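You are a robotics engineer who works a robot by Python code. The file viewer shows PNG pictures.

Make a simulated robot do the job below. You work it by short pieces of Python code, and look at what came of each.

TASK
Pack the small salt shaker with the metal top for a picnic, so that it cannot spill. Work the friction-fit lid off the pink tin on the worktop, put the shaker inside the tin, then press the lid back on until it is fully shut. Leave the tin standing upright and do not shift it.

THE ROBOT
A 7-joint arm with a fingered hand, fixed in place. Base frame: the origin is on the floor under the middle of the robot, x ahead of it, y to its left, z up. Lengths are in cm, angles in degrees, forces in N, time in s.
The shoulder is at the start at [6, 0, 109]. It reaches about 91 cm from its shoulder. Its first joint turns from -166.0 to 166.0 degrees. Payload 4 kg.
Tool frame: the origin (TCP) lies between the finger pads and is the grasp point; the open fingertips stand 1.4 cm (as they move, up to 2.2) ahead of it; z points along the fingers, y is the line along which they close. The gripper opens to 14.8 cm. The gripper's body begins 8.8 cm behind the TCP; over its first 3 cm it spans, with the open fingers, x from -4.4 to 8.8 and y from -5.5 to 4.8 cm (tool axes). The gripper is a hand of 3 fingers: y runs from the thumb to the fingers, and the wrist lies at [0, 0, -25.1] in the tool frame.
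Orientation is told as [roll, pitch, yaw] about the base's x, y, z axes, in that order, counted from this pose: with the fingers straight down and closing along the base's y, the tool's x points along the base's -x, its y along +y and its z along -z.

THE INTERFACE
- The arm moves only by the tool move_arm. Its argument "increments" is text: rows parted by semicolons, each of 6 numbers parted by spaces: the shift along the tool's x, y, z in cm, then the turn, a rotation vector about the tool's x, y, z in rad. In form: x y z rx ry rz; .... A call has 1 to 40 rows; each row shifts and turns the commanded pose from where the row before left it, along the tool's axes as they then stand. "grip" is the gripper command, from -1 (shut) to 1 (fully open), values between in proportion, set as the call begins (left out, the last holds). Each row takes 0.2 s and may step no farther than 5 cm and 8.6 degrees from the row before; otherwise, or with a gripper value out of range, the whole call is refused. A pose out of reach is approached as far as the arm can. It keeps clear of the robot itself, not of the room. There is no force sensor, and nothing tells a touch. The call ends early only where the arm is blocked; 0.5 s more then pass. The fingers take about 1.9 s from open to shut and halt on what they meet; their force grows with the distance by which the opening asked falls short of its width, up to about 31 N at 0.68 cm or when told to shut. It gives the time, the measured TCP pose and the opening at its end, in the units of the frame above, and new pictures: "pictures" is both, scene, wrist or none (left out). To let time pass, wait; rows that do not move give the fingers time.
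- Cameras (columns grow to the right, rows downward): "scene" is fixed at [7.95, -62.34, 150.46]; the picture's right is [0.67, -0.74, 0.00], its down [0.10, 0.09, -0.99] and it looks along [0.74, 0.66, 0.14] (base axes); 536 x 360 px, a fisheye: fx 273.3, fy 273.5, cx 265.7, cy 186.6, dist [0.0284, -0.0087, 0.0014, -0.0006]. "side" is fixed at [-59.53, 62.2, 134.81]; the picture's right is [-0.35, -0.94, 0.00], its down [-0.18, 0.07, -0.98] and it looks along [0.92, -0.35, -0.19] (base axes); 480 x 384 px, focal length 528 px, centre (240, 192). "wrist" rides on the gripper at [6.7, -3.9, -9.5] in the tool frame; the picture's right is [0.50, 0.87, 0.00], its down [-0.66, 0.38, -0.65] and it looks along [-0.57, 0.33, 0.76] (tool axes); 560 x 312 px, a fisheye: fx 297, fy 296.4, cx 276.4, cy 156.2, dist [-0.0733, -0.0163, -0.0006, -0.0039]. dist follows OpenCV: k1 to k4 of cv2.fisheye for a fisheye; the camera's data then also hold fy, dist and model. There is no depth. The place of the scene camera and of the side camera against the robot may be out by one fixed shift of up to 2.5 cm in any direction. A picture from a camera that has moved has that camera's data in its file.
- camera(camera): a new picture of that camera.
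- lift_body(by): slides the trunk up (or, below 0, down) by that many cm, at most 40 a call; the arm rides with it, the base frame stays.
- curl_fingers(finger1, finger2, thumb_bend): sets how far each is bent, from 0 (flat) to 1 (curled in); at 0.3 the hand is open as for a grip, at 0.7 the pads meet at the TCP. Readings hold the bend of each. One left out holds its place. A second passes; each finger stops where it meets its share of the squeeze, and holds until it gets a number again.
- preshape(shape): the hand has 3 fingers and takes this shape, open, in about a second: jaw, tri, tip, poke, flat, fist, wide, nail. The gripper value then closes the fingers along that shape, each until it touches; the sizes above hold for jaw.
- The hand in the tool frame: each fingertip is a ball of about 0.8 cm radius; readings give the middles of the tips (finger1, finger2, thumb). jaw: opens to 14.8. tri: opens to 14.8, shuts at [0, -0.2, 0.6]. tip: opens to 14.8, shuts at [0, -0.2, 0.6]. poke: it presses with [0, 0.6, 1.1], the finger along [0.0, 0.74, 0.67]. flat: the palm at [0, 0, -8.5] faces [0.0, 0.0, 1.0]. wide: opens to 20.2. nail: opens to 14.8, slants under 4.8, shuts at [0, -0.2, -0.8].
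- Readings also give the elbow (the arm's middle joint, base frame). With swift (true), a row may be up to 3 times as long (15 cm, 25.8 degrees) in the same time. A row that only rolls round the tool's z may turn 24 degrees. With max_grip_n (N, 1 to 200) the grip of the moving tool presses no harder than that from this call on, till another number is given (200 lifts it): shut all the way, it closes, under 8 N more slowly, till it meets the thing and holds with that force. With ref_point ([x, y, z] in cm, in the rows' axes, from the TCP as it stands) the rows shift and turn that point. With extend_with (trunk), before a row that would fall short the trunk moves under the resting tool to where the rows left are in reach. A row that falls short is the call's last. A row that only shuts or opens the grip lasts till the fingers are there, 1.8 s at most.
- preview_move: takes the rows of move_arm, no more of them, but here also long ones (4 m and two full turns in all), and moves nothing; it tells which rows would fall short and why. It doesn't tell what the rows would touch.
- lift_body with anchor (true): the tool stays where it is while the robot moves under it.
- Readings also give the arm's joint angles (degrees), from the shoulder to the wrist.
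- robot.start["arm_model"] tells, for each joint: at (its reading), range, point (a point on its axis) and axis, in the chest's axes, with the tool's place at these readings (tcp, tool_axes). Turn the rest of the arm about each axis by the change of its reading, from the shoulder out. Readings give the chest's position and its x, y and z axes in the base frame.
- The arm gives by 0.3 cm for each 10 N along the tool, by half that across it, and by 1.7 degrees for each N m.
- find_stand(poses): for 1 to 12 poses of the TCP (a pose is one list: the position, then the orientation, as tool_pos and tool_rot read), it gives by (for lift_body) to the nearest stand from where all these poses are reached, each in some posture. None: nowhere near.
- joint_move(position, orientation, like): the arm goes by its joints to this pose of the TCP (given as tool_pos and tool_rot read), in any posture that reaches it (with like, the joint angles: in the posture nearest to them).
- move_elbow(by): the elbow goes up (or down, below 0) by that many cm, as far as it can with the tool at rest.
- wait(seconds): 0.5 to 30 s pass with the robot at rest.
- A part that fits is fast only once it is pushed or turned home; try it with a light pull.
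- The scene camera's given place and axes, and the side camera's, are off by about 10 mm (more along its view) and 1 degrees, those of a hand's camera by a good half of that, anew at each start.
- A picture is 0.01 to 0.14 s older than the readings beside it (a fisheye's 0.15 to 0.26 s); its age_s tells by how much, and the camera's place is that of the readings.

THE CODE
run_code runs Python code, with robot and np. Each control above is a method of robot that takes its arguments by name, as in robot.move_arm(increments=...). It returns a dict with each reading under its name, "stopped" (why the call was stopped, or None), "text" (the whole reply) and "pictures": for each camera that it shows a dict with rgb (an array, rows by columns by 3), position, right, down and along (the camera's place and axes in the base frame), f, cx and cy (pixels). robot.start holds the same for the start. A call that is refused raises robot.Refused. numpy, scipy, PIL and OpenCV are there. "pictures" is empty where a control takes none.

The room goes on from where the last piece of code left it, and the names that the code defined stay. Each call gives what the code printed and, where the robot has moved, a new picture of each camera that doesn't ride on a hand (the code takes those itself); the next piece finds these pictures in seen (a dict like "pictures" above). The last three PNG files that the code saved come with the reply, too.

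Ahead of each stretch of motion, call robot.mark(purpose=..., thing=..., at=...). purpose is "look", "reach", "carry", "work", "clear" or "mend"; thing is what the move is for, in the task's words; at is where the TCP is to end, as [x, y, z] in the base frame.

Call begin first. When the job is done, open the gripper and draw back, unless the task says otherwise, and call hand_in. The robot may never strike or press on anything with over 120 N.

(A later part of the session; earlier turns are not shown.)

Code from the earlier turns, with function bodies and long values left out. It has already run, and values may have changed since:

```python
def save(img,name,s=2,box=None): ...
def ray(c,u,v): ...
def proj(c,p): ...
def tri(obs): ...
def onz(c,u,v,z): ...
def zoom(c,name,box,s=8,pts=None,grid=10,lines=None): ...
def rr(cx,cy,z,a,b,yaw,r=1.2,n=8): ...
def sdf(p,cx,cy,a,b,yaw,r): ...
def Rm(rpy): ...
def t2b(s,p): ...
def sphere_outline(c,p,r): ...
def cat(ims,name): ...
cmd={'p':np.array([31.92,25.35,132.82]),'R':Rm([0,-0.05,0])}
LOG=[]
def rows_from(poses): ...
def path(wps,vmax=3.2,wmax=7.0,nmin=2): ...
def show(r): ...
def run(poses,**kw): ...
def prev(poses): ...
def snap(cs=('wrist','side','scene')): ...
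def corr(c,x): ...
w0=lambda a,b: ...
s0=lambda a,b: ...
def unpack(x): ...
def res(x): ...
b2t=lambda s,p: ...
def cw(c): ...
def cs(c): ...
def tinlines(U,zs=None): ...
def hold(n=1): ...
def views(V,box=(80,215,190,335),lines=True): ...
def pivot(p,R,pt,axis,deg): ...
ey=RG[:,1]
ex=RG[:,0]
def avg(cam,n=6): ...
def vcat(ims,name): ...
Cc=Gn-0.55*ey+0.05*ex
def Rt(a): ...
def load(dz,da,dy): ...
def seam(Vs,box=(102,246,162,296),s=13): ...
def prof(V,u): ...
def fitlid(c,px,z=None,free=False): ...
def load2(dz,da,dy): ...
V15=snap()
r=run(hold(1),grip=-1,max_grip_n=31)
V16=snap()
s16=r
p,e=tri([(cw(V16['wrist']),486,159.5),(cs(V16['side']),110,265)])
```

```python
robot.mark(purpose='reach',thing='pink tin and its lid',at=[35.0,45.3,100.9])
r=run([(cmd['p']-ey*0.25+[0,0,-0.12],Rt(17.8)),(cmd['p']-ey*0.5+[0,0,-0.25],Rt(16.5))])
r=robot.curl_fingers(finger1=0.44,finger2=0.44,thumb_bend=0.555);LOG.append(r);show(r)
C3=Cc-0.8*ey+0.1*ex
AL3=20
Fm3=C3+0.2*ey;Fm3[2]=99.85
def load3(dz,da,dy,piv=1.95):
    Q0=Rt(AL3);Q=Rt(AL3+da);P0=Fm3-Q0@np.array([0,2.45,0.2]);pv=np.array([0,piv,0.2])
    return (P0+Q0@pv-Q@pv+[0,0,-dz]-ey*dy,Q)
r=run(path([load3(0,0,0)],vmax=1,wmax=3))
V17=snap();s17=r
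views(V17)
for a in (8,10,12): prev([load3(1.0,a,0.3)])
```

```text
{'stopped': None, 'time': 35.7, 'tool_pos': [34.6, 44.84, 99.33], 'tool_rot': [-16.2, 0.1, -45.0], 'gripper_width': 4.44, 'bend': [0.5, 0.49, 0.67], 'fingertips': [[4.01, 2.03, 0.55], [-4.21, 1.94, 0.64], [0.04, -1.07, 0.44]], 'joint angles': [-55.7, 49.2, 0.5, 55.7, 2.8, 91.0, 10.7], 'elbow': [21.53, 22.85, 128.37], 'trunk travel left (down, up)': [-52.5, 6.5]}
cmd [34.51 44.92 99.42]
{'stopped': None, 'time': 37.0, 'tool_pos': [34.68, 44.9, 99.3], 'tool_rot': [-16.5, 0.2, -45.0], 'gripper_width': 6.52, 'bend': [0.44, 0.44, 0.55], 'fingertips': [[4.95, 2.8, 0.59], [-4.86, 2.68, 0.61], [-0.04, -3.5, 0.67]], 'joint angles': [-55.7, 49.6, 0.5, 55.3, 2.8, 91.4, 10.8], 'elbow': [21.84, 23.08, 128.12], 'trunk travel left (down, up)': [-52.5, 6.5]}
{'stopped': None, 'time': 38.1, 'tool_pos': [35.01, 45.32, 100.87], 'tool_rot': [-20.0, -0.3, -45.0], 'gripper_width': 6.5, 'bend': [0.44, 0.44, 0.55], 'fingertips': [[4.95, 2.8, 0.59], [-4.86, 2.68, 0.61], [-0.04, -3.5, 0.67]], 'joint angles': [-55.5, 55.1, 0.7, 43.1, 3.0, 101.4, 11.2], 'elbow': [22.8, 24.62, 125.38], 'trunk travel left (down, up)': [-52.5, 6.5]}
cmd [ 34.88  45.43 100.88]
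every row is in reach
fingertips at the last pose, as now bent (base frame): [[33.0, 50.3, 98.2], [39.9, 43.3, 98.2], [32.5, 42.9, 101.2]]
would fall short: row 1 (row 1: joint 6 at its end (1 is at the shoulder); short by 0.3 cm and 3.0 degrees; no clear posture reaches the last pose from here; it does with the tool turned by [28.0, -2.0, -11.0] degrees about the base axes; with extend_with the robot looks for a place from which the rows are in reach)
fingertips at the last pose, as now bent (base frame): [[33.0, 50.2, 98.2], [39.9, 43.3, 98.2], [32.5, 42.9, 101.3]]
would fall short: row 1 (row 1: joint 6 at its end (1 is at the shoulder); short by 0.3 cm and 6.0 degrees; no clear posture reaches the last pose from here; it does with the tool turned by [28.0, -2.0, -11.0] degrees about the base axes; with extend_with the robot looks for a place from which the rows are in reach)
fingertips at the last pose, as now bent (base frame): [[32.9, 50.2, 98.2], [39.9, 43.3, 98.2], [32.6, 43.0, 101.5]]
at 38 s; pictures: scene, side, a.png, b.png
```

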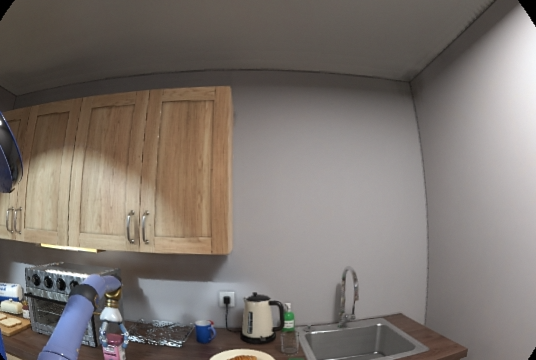

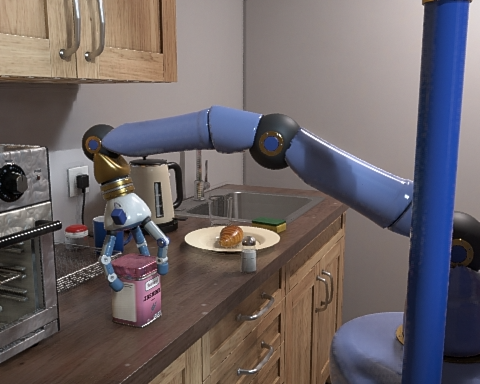

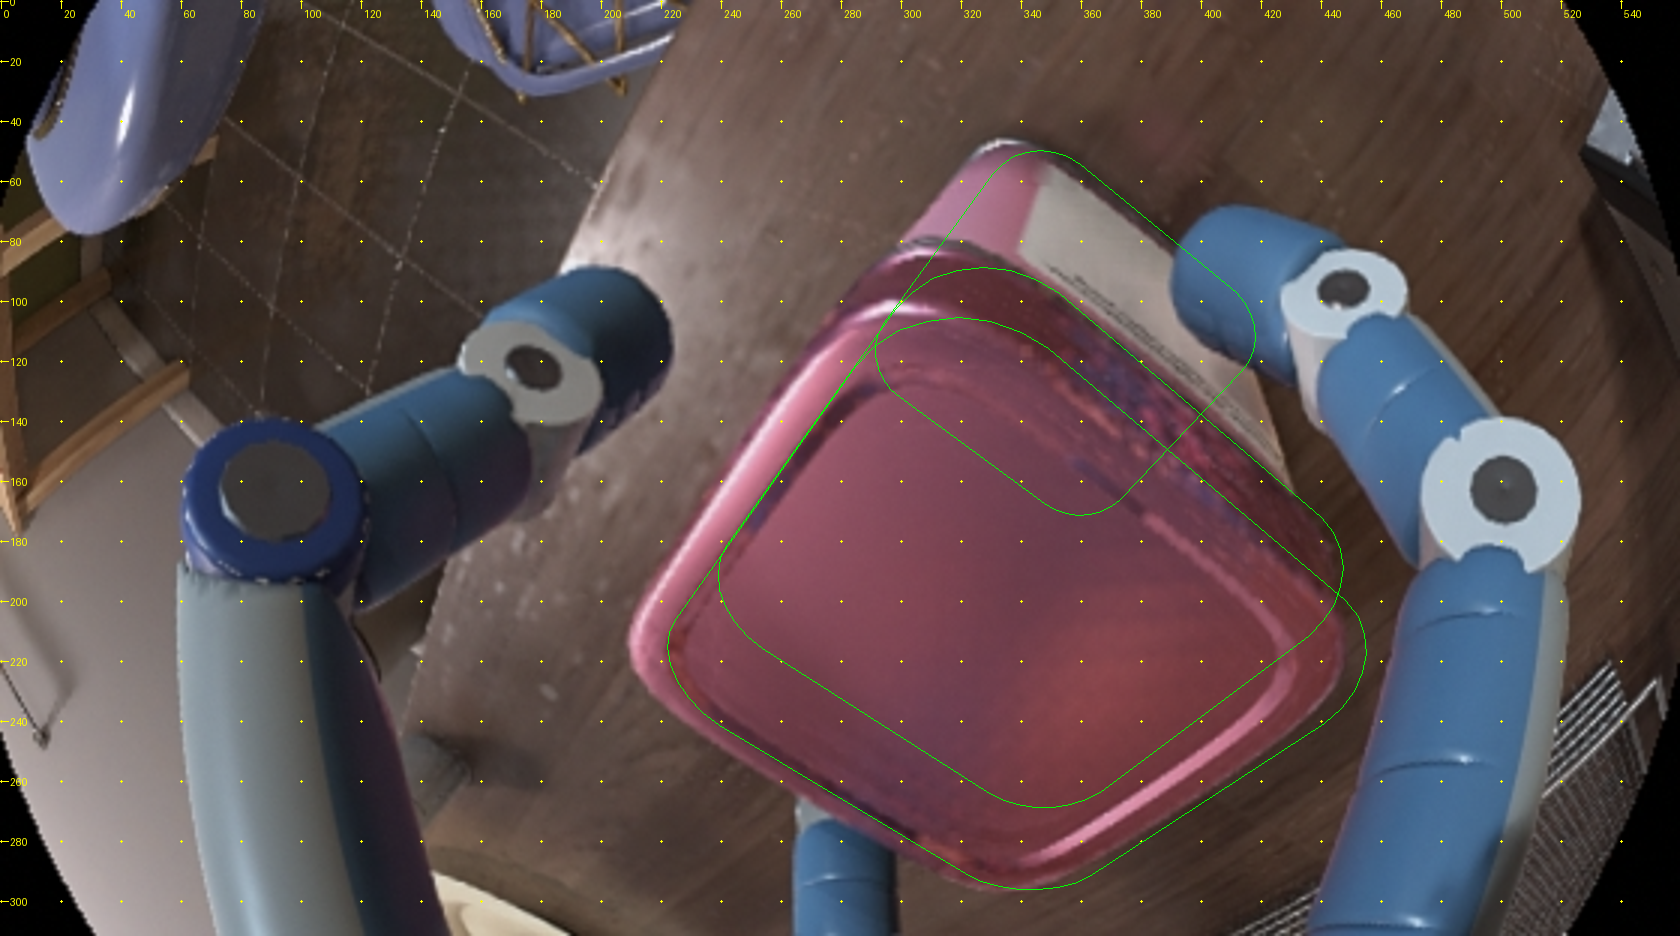

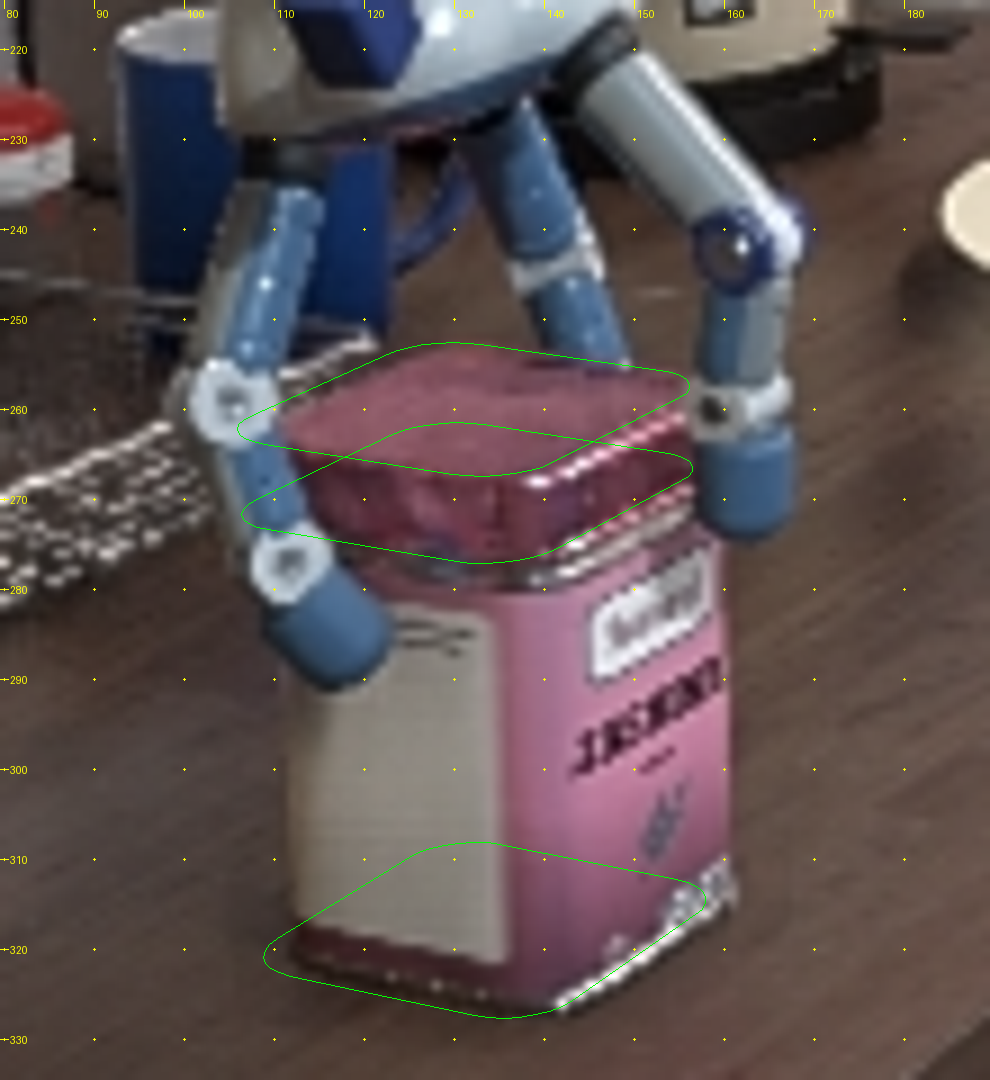

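```python
r=robot.lift_body(by=6,anchor=True);LOG.append(r);show(r)
for a in (10,12,14): prev([load3(1.0,a,0.3)])
r=run(hold(1),grip=-1,max_grip_n=31)
V18=snap();s18=r
views(V18);prof(V18,130)
```

```text
{'stopped': None, 'time': 39.7, 'tool_pos': [34.94, 45.4, 100.76], 'tool_rot': [-20.2, -0.3, -45.0], 'gripper_width': 6.5, 'bend': [0.44, 0.44, 0.55], 'fingertips': [[4.95, 2.8, 0.59], [-4.86, 2.68, 0.61], [-0.04, -3.5, 0.67]], 'joint angles': [-54.9, 57.2, 2.3, 49.8, 1.8, 92.7, 11.3], 'elbow': [23.41, 24.54, 130.1], 'trunk travel left (down, up)': [-58.5, 0.5]}
every row is in reach
fingertips at the last pose, as now bent (base frame): [[32.9, 50.2, 98.2], [39.9, 43.3, 98.2], [32.5, 42.9, 101.3]]
every row is in reach
fingertips at the last pose, as now bent (base frame): [[32.9, 50.2, 98.1], [39.8, 43.3, 98.1], [32.6, 43.0, 101.5]]
would fall short: row 1 (row 1: joint 6 at its end (1 is at the shoulder); short by 0.2 cm and 4.0 degrees; no clear posture reaches the last pose from here; it does with the tool turned by [27.0, -3.0, -12.0] degrees about the base axes; with extend_with the robot looks for a place from which the rows are in reach)
fingertips at the last pose, as now bent (base frame): [[32.9, 50.2, 98.1], [39.8, 43.3, 98.1], [32.7, 43.1, 101.6]]
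{'stopped': None, 'time': 40.3, 'tool_pos': [34.97, 45.4, 100.81], 'tool_rot': [-20.0, -0.3, -45.0], 'gripper_width': 6.55, 'bend': [0.47, 0.46, 0.59], 'fingertips': [[4.5, 2.51, 0.62], [-4.67, 2.57, 0.55], [0.0, -2.92, 0.58]], 'joint angles': [-54.9, 57.1, 2.2, 49.8, 1.8, 92.7, 11.3], 'elbow': [23.41, 24.54, 130.1], 'trunk travel left (down, up)': [-58.5, 0.5]}
cmd [ 34.88  45.43 100.88]
R [125 118 121 128 144 143 139 135 132 135 128 127 116 126 112 111 111 109 105 100  93  91  75  71  71  76 119 118 139 149 122 143 137 145 143]
G [ 81  75  78  83  96  93  89  86  85  87  83  82  70  78  66  66  64  59  52  49  48  56  54  60  59  52  83  81 111 132 111 133 128 136 135]
at 41 s; pictures: scene, side, a.png, b.png
```

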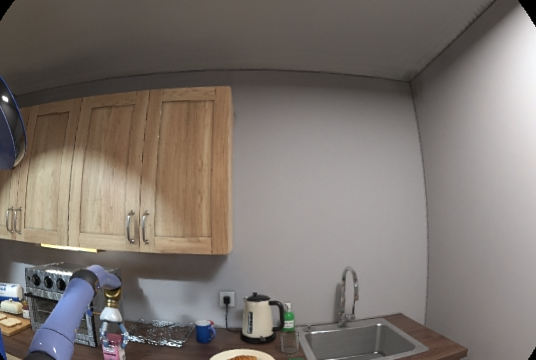

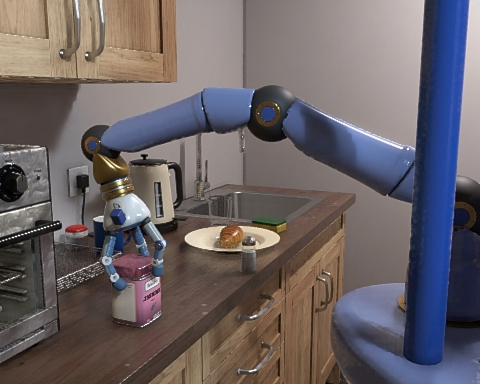

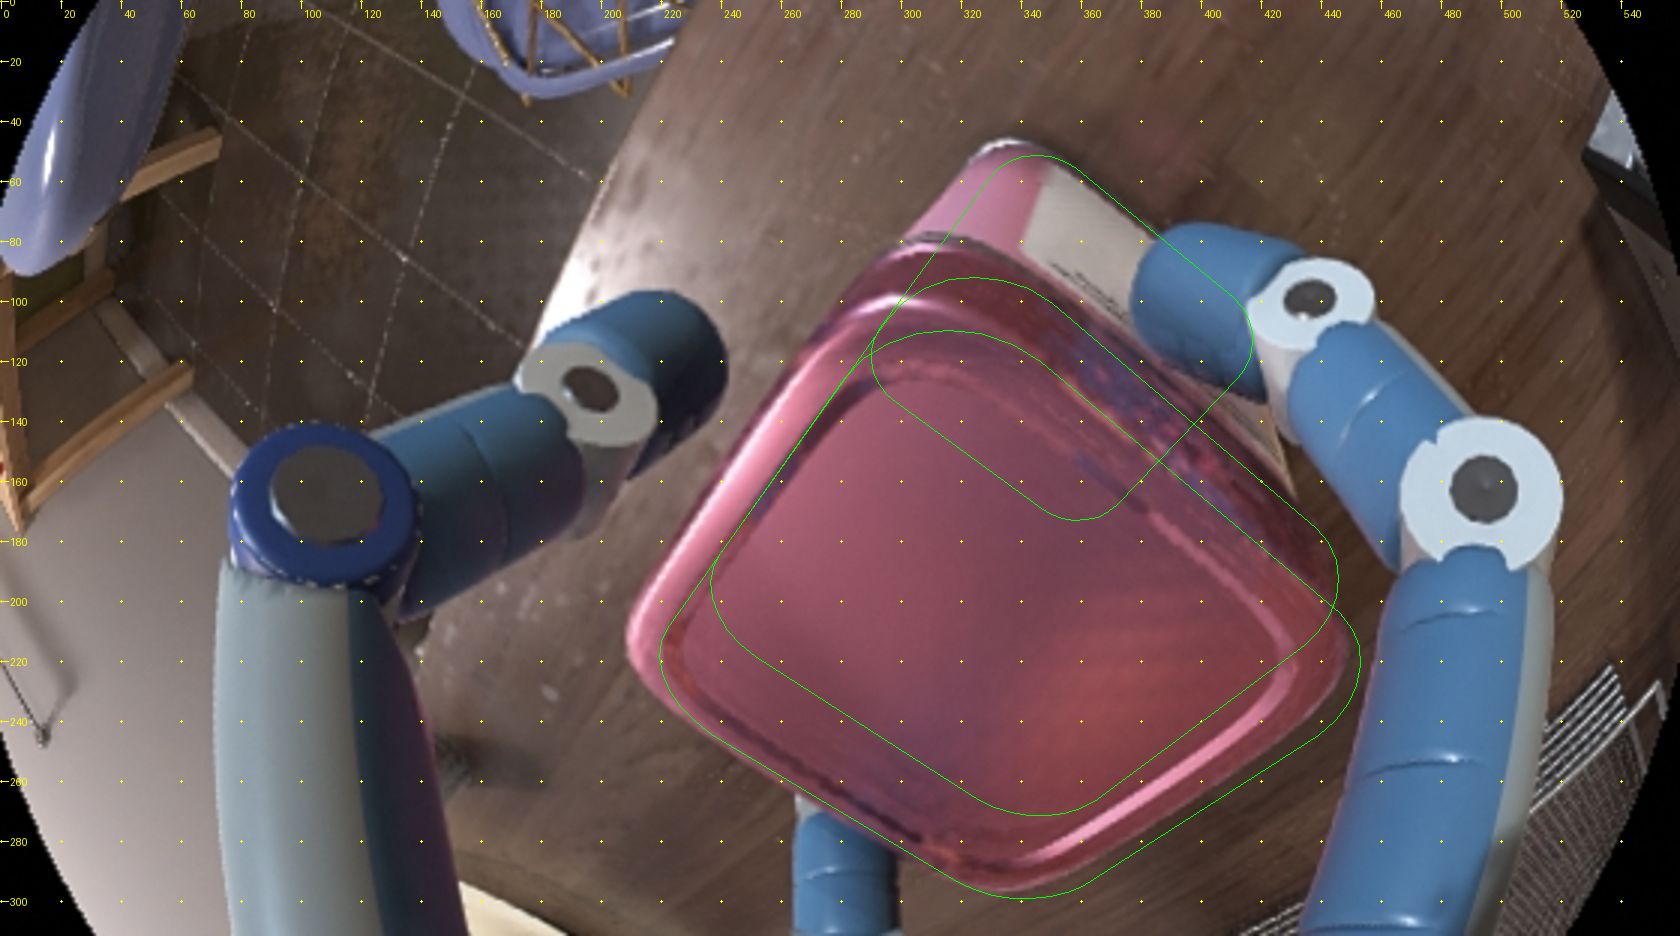

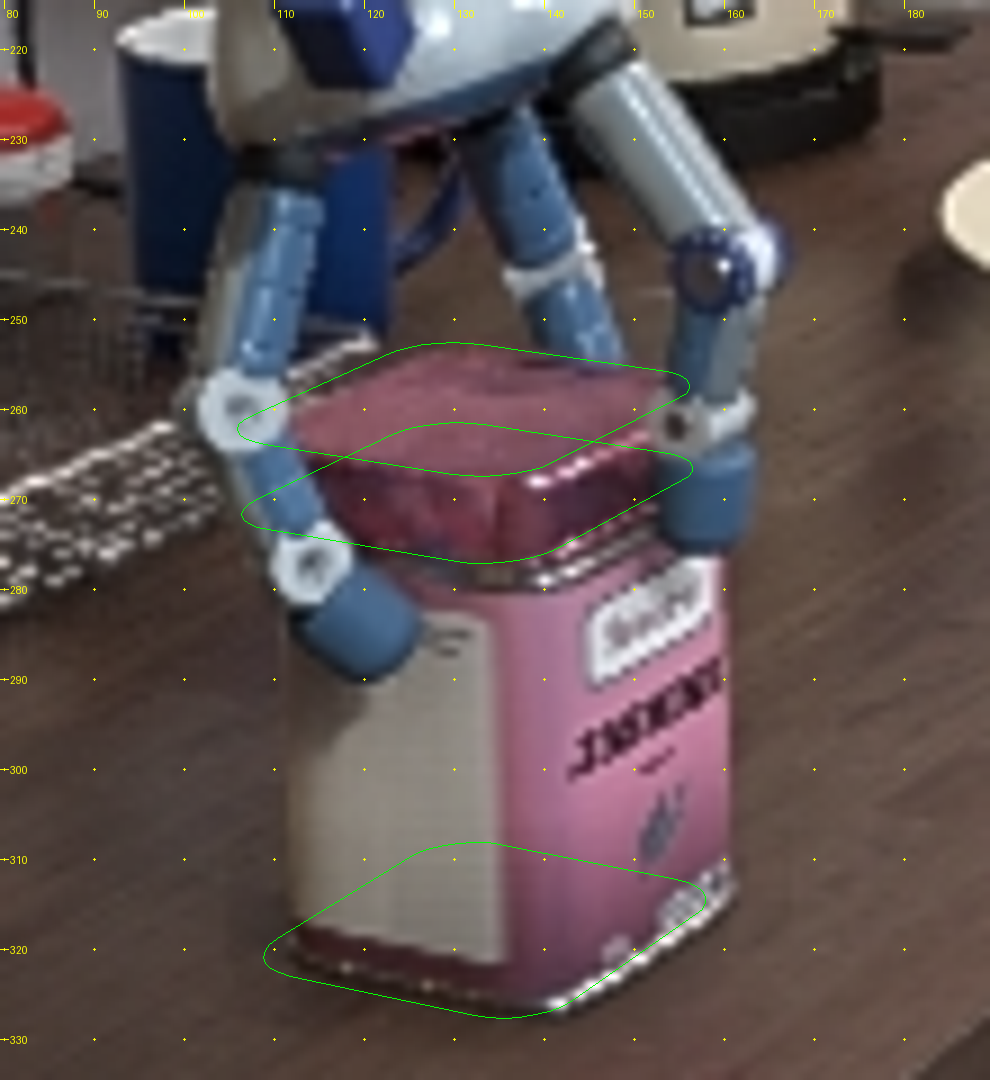

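```python
r=run(hold(6))
V18=snap();s18=r
views(V18);prof(V18,130)
```

```text
{'stopped': None, 'time': 42.8, 'tool_pos': [34.92, 45.59, 100.85], 'tool_rot': [-19.5, -0.4, -45.0], 'gripper_width': 5.26, 'bend': [0.51, 0.49, 0.63], 'fingertips': [[3.99, 2.03, 0.5], [-4.3, 2.16, 0.5], [-0.08, -1.49, 0.3]], 'joint angles': [-54.9, 56.7, 2.2, 50.2, 1.7, 92.3, 11.3], 'elbow': [23.11, 24.79, 130.2], 'trunk travel left (down, up)': [-58.5, 0.5]}
cmd [ 34.88  45.43 100.88]
R [117 122 132 139 142 139 136 134 138 133 102 121 114 111 105 102 100  95  93  97  83  72  75  87 125 124 131 139 136 140 138 138 140 145 147]
G [ 76  81  90  95  97  94  91  89  92  87  55  69  61  58  54  52  50  46  49  63  64  62  61  61  88  84  94 106 106 111 110 110 112 117 119]
at 43 s; pictures: scene, side, a.png, b.png
```

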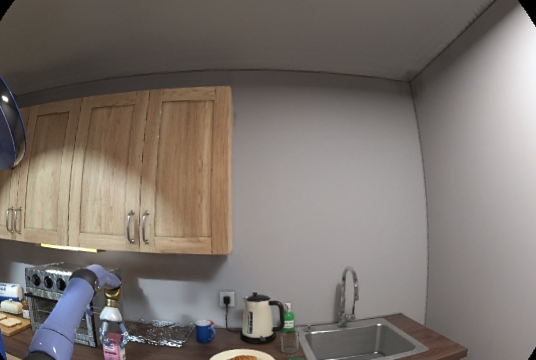

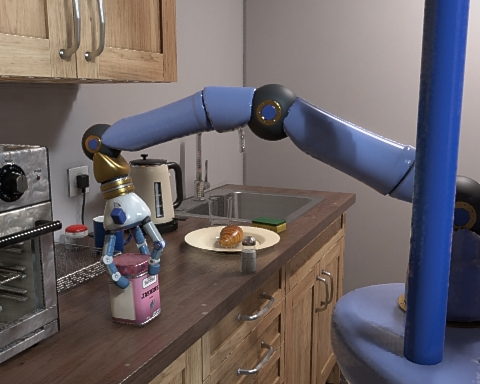

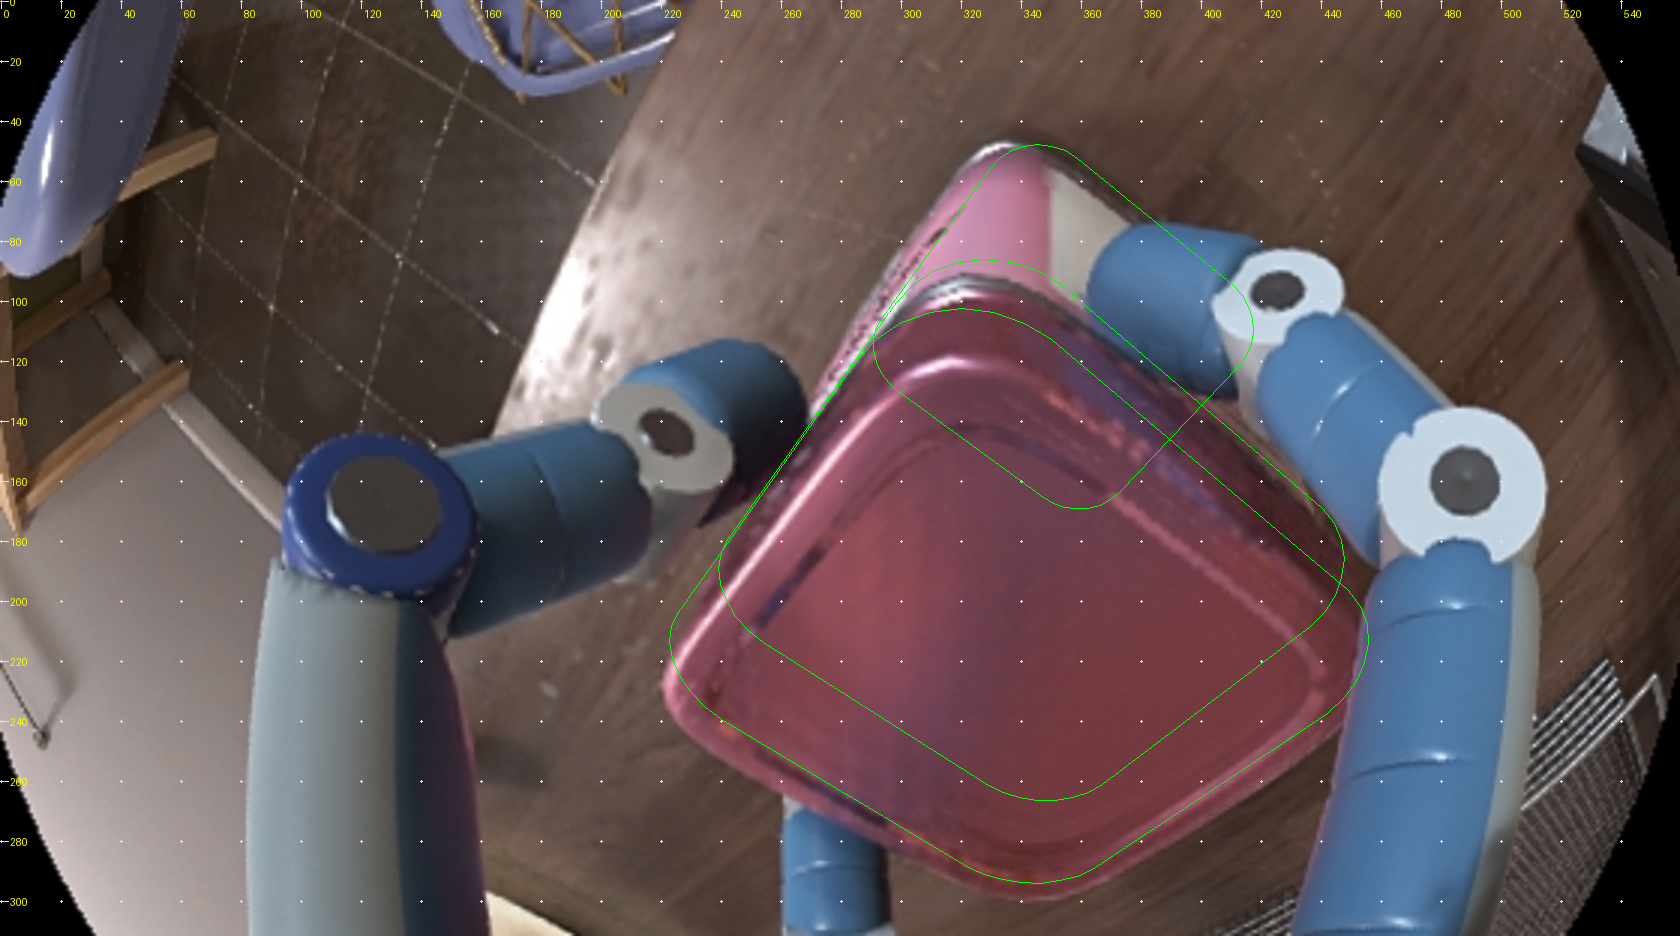

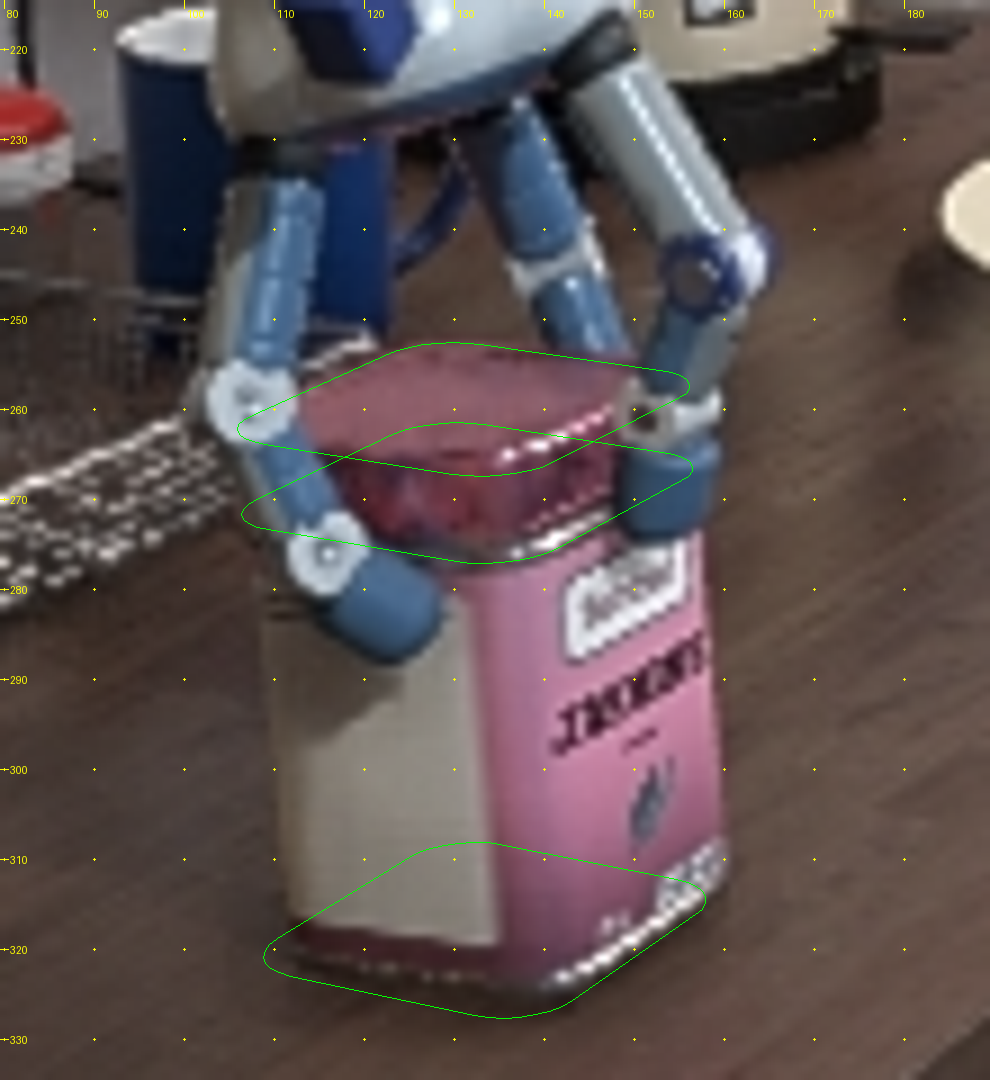

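```python
robot.mark(purpose='work',thing='lid of the pink tin',at=list(load3(0.9,4,0.9)[0]))
r=run([load3(0.2,0,0.15),load3(0.42,0.3,0.35),load3(0.62,1,0.55),load3(0.77,2,0.7),load3(0.86,3,0.82),load3(0.92,4,0.9)])
V19=snap();s19=r
views(V19);prof(V19,130)
```

```text
{'stopped': None, 'time': 44.3, 'tool_pos': [34.59, 44.98, 100.53], 'tool_rot': [-22.8, -0.1, -45.1], 'gripper_width': 5.11, 'bend': [0.51, 0.49, 0.64], 'fingertips': [[3.98, 1.93, 0.45], [-4.2, 2.12, 0.51], [-0.04, -1.64, 0.38]], 'joint angles': [-54.6, 59.1, 2.5, 47.3, 2.2, 96.0, 11.1], 'elbow': [23.52, 25.21, 129.45], 'trunk travel left (down, up)': [-58.5, 0.5]}
cmd [ 34.28  44.84 100.08]
R [131 125 131 139 140 136 134 135 134 140 135 135 130 103  92  99  99 100  97  96  87  83  59  57  69  75  95  97  99 107 102 103 106 111 123]
G [ 83  79  83  89  89  86  85  86  85  90  86  86  82  58  48  52  50  51  50  53  49  53  42  47  57  57  74  81  92 108 107 108 108 110 120]
at 44 s; pictures: scene, side, a.png, b.png
```

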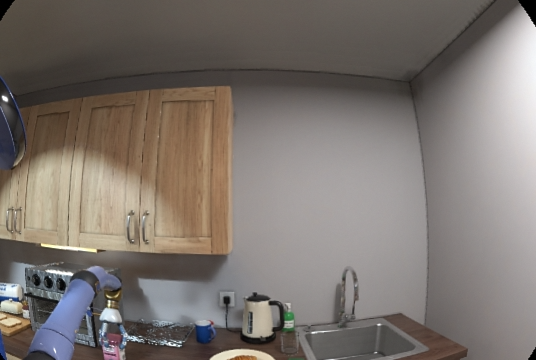

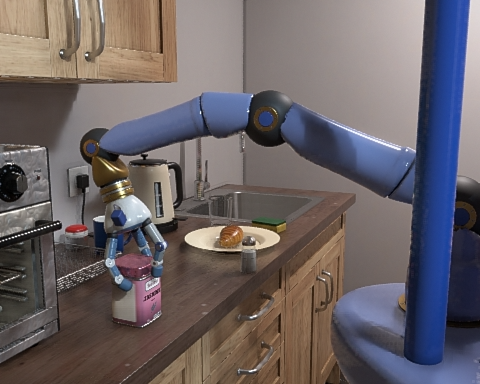

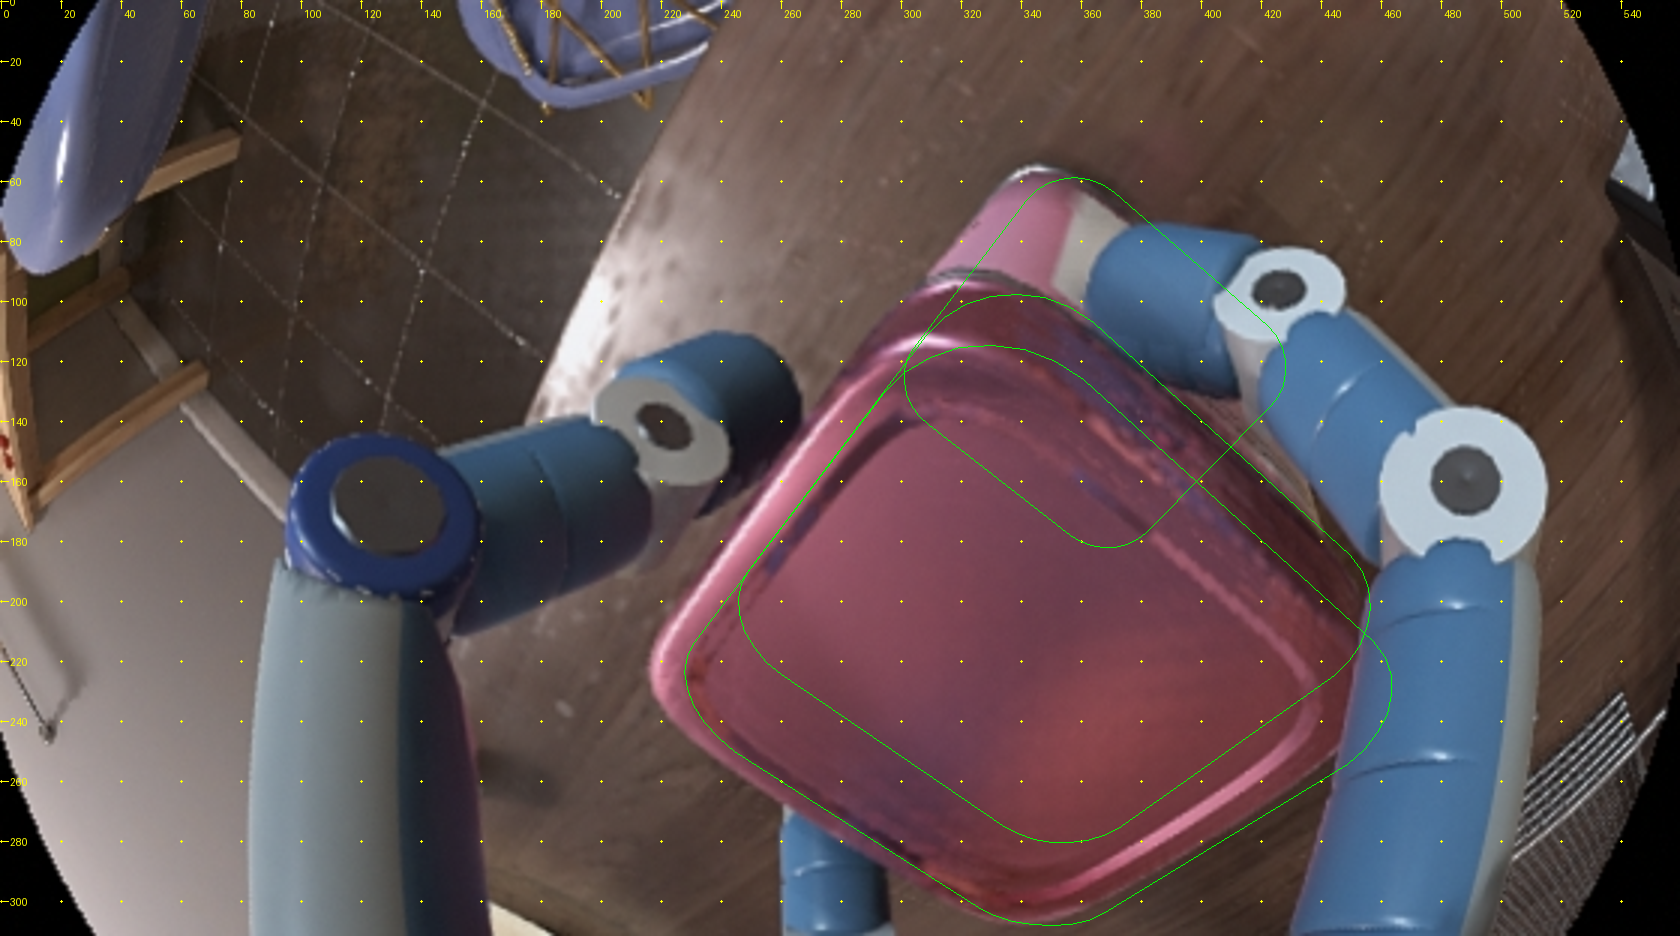

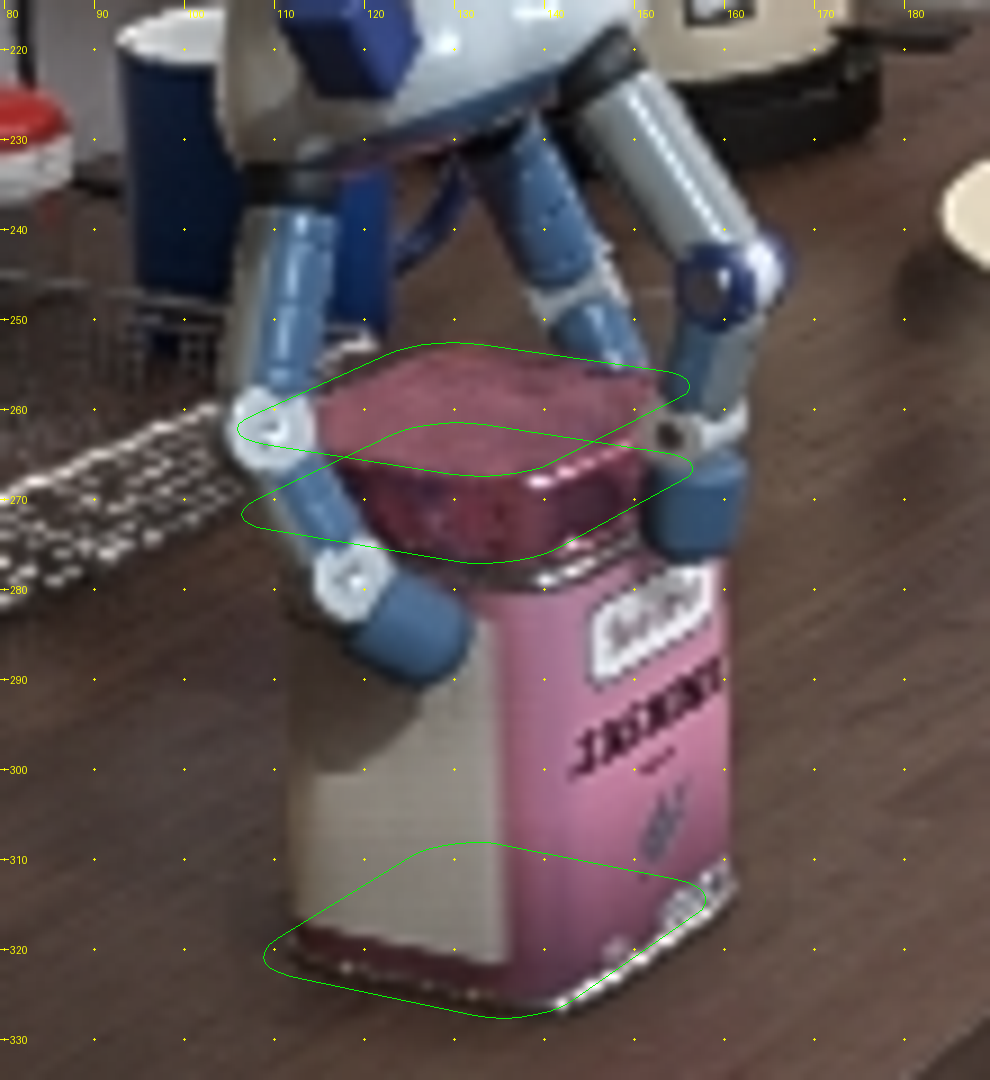

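```python
poses=[load3(0.95,5.5,0.93),load3(0.99,7,0.96),load3(1.03,8.5,1.0),load3(1.07,10,1.04),load3(1.1,11.5,1.08)]
prev(poses)
r=run(poses)
V20=snap();s20=r
views(V20);prof(V20,130)
```

```text
every row is in reach
fingertips at the last pose, as now bent (base frame): [[32.5, 48.6, 98.6], [38.4, 42.9, 98.5], [33.3, 43.7, 100.5]]
{'stopped': None, 'time': 45.9, 'tool_pos': [34.57, 45.03, 100.49], 'tool_rot': [-30.1, -0.2, -45.0], 'gripper_width': 5.05, 'bend': [0.51, 0.49, 0.63], 'fingertips': [[3.98, 1.86, 0.42], [-4.34, 1.98, 0.36], [0.0, -1.78, 0.39]], 'joint angles': [-54.7, 72.3, 3.0, 23.7, 2.8, 113.7, 11.8], 'elbow': [24.96, 26.97, 121.87], 'trunk travel left (down, up)': [-58.5, 0.5]}
cmd [ 34.26  44.81 100.11]
R [120 116 113 113 132 135 136 136 138 137 128 120 104 108  93  92  94  98 104 105  99  92  65  59  71  78  90  92  96  99  96  91  94  89  91]
G [ 76  73  72  71  87  87  86  86  87  87  81  77  62  67  53  51  50  51  54  55  54  57  44  46  56  56  67  78  94 107 109 106 107 100  98]
at 46 s; pictures: scene, side, a.png, b.png
```

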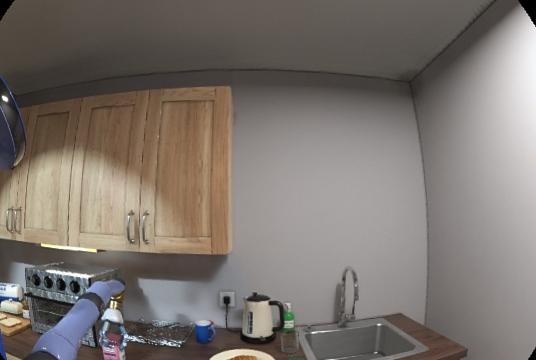

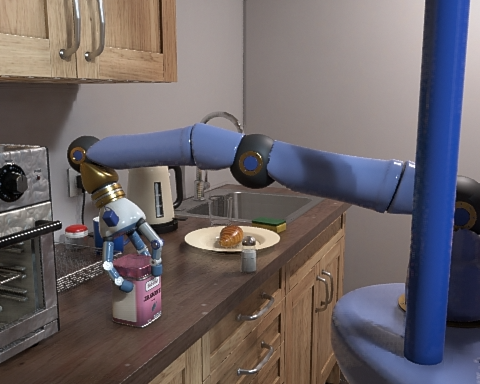

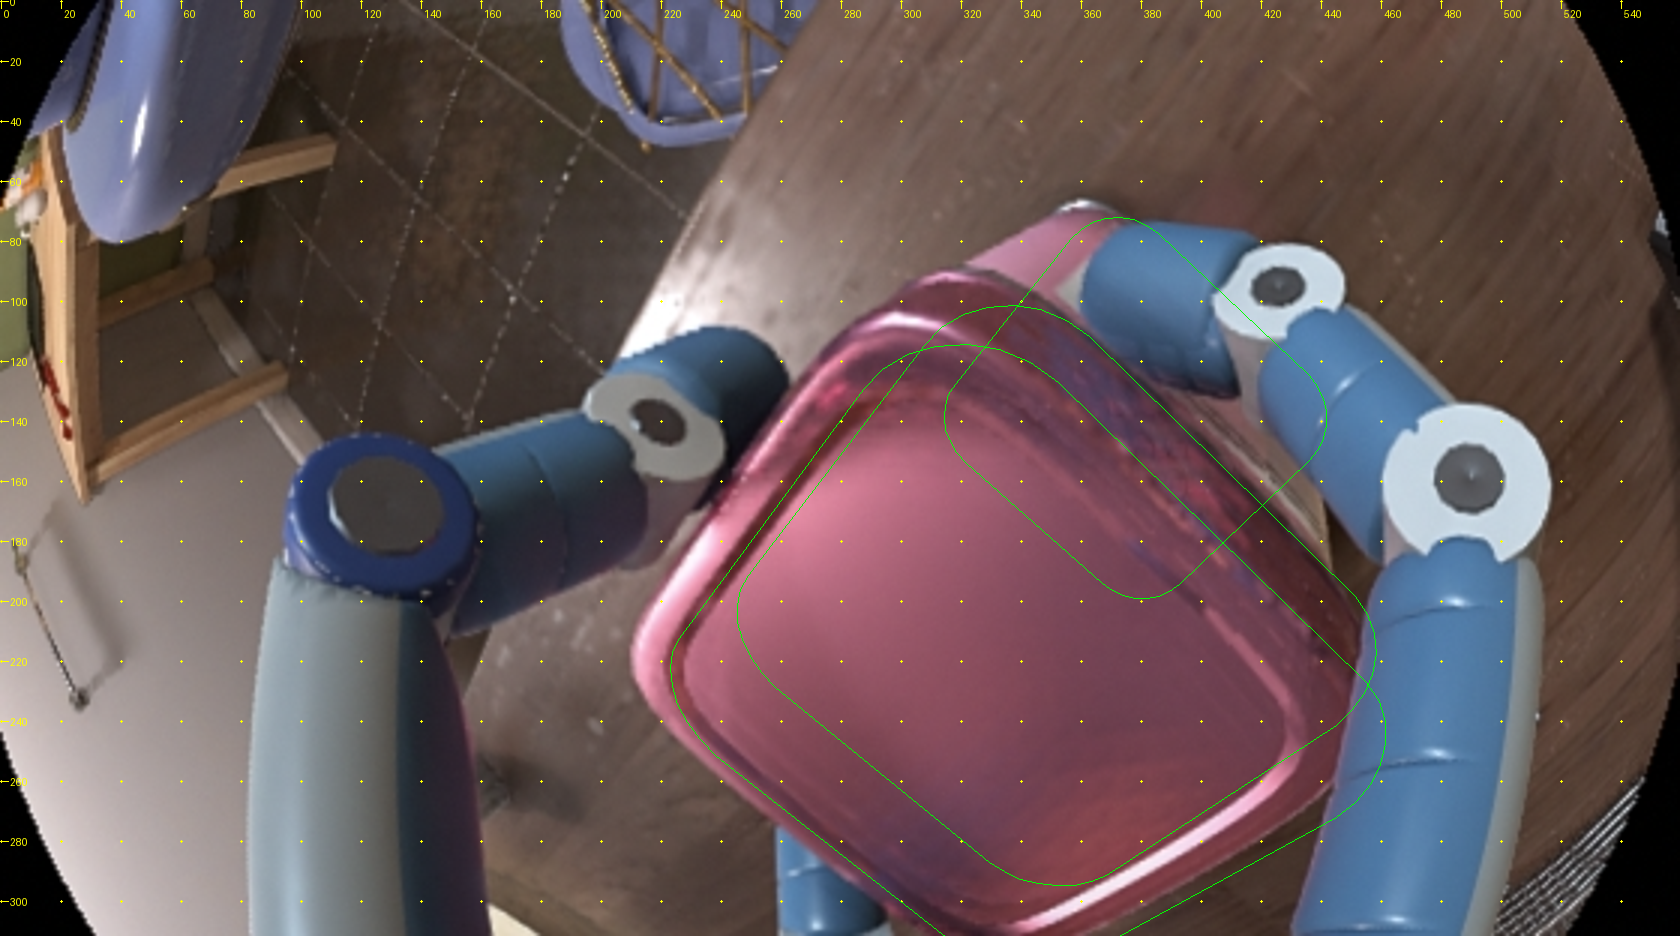

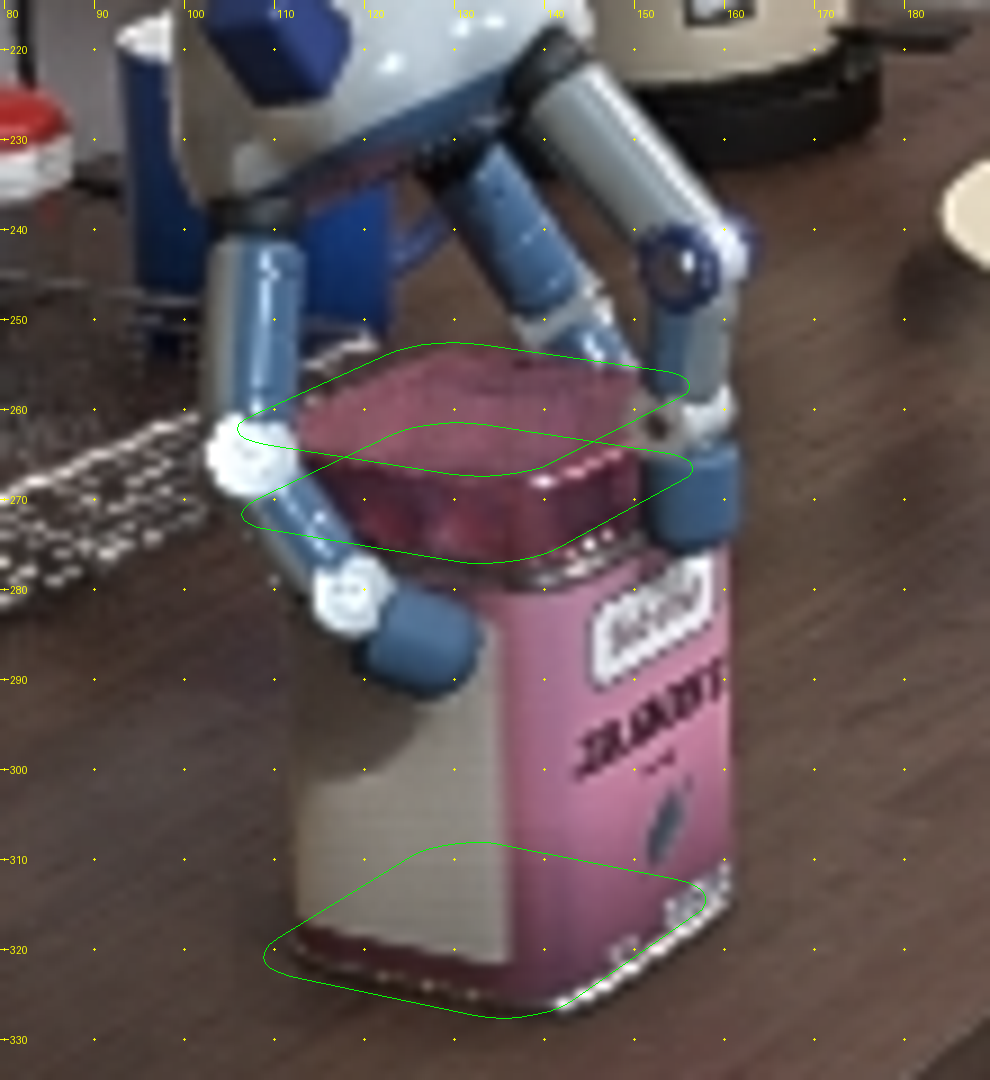

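```python
r=robot.curl_fingers(thumb_bend=0.645);LOG.append(r);show(r)
V21=snap();s21=r
views(V21);prof(V21,130)
```

```text
{'stopped': None, 'time': 47.2, 'tool_pos': [34.33, 44.89, 100.34], 'tool_rot': [-30.7, -0.3, -44.9], 'gripper_width': 3.97, 'bend': [0.52, 0.5, 0.61], 'fingertips': [[3.99, 1.57, 0.38], [-4.29, 1.74, 0.39], [0.03, -2.15, 0.51]], 'joint angles': [-54.7, 72.6, 3.0, 23.5, 2.9, 114.2, 11.8], 'elbow': [24.9, 27.32, 121.62], 'trunk travel left (down, up)': [-58.5, 0.5]}
R [100 111 112 114 131 131 132 136 132 137 123 120 105 104  86  82  83  89  94  95  88  83  61  53  64  64  71  78  84  84  79  76  71  62  59]
G [ 62  71  73  73  87  85  85  88  83  89  78  78  65  65  50  47  47  49  52  53  49  52  43  44  55  53  62  80  98 106 105 103  97  87  81]
at 47 s; pictures: scene, side, a.png, b.png
```

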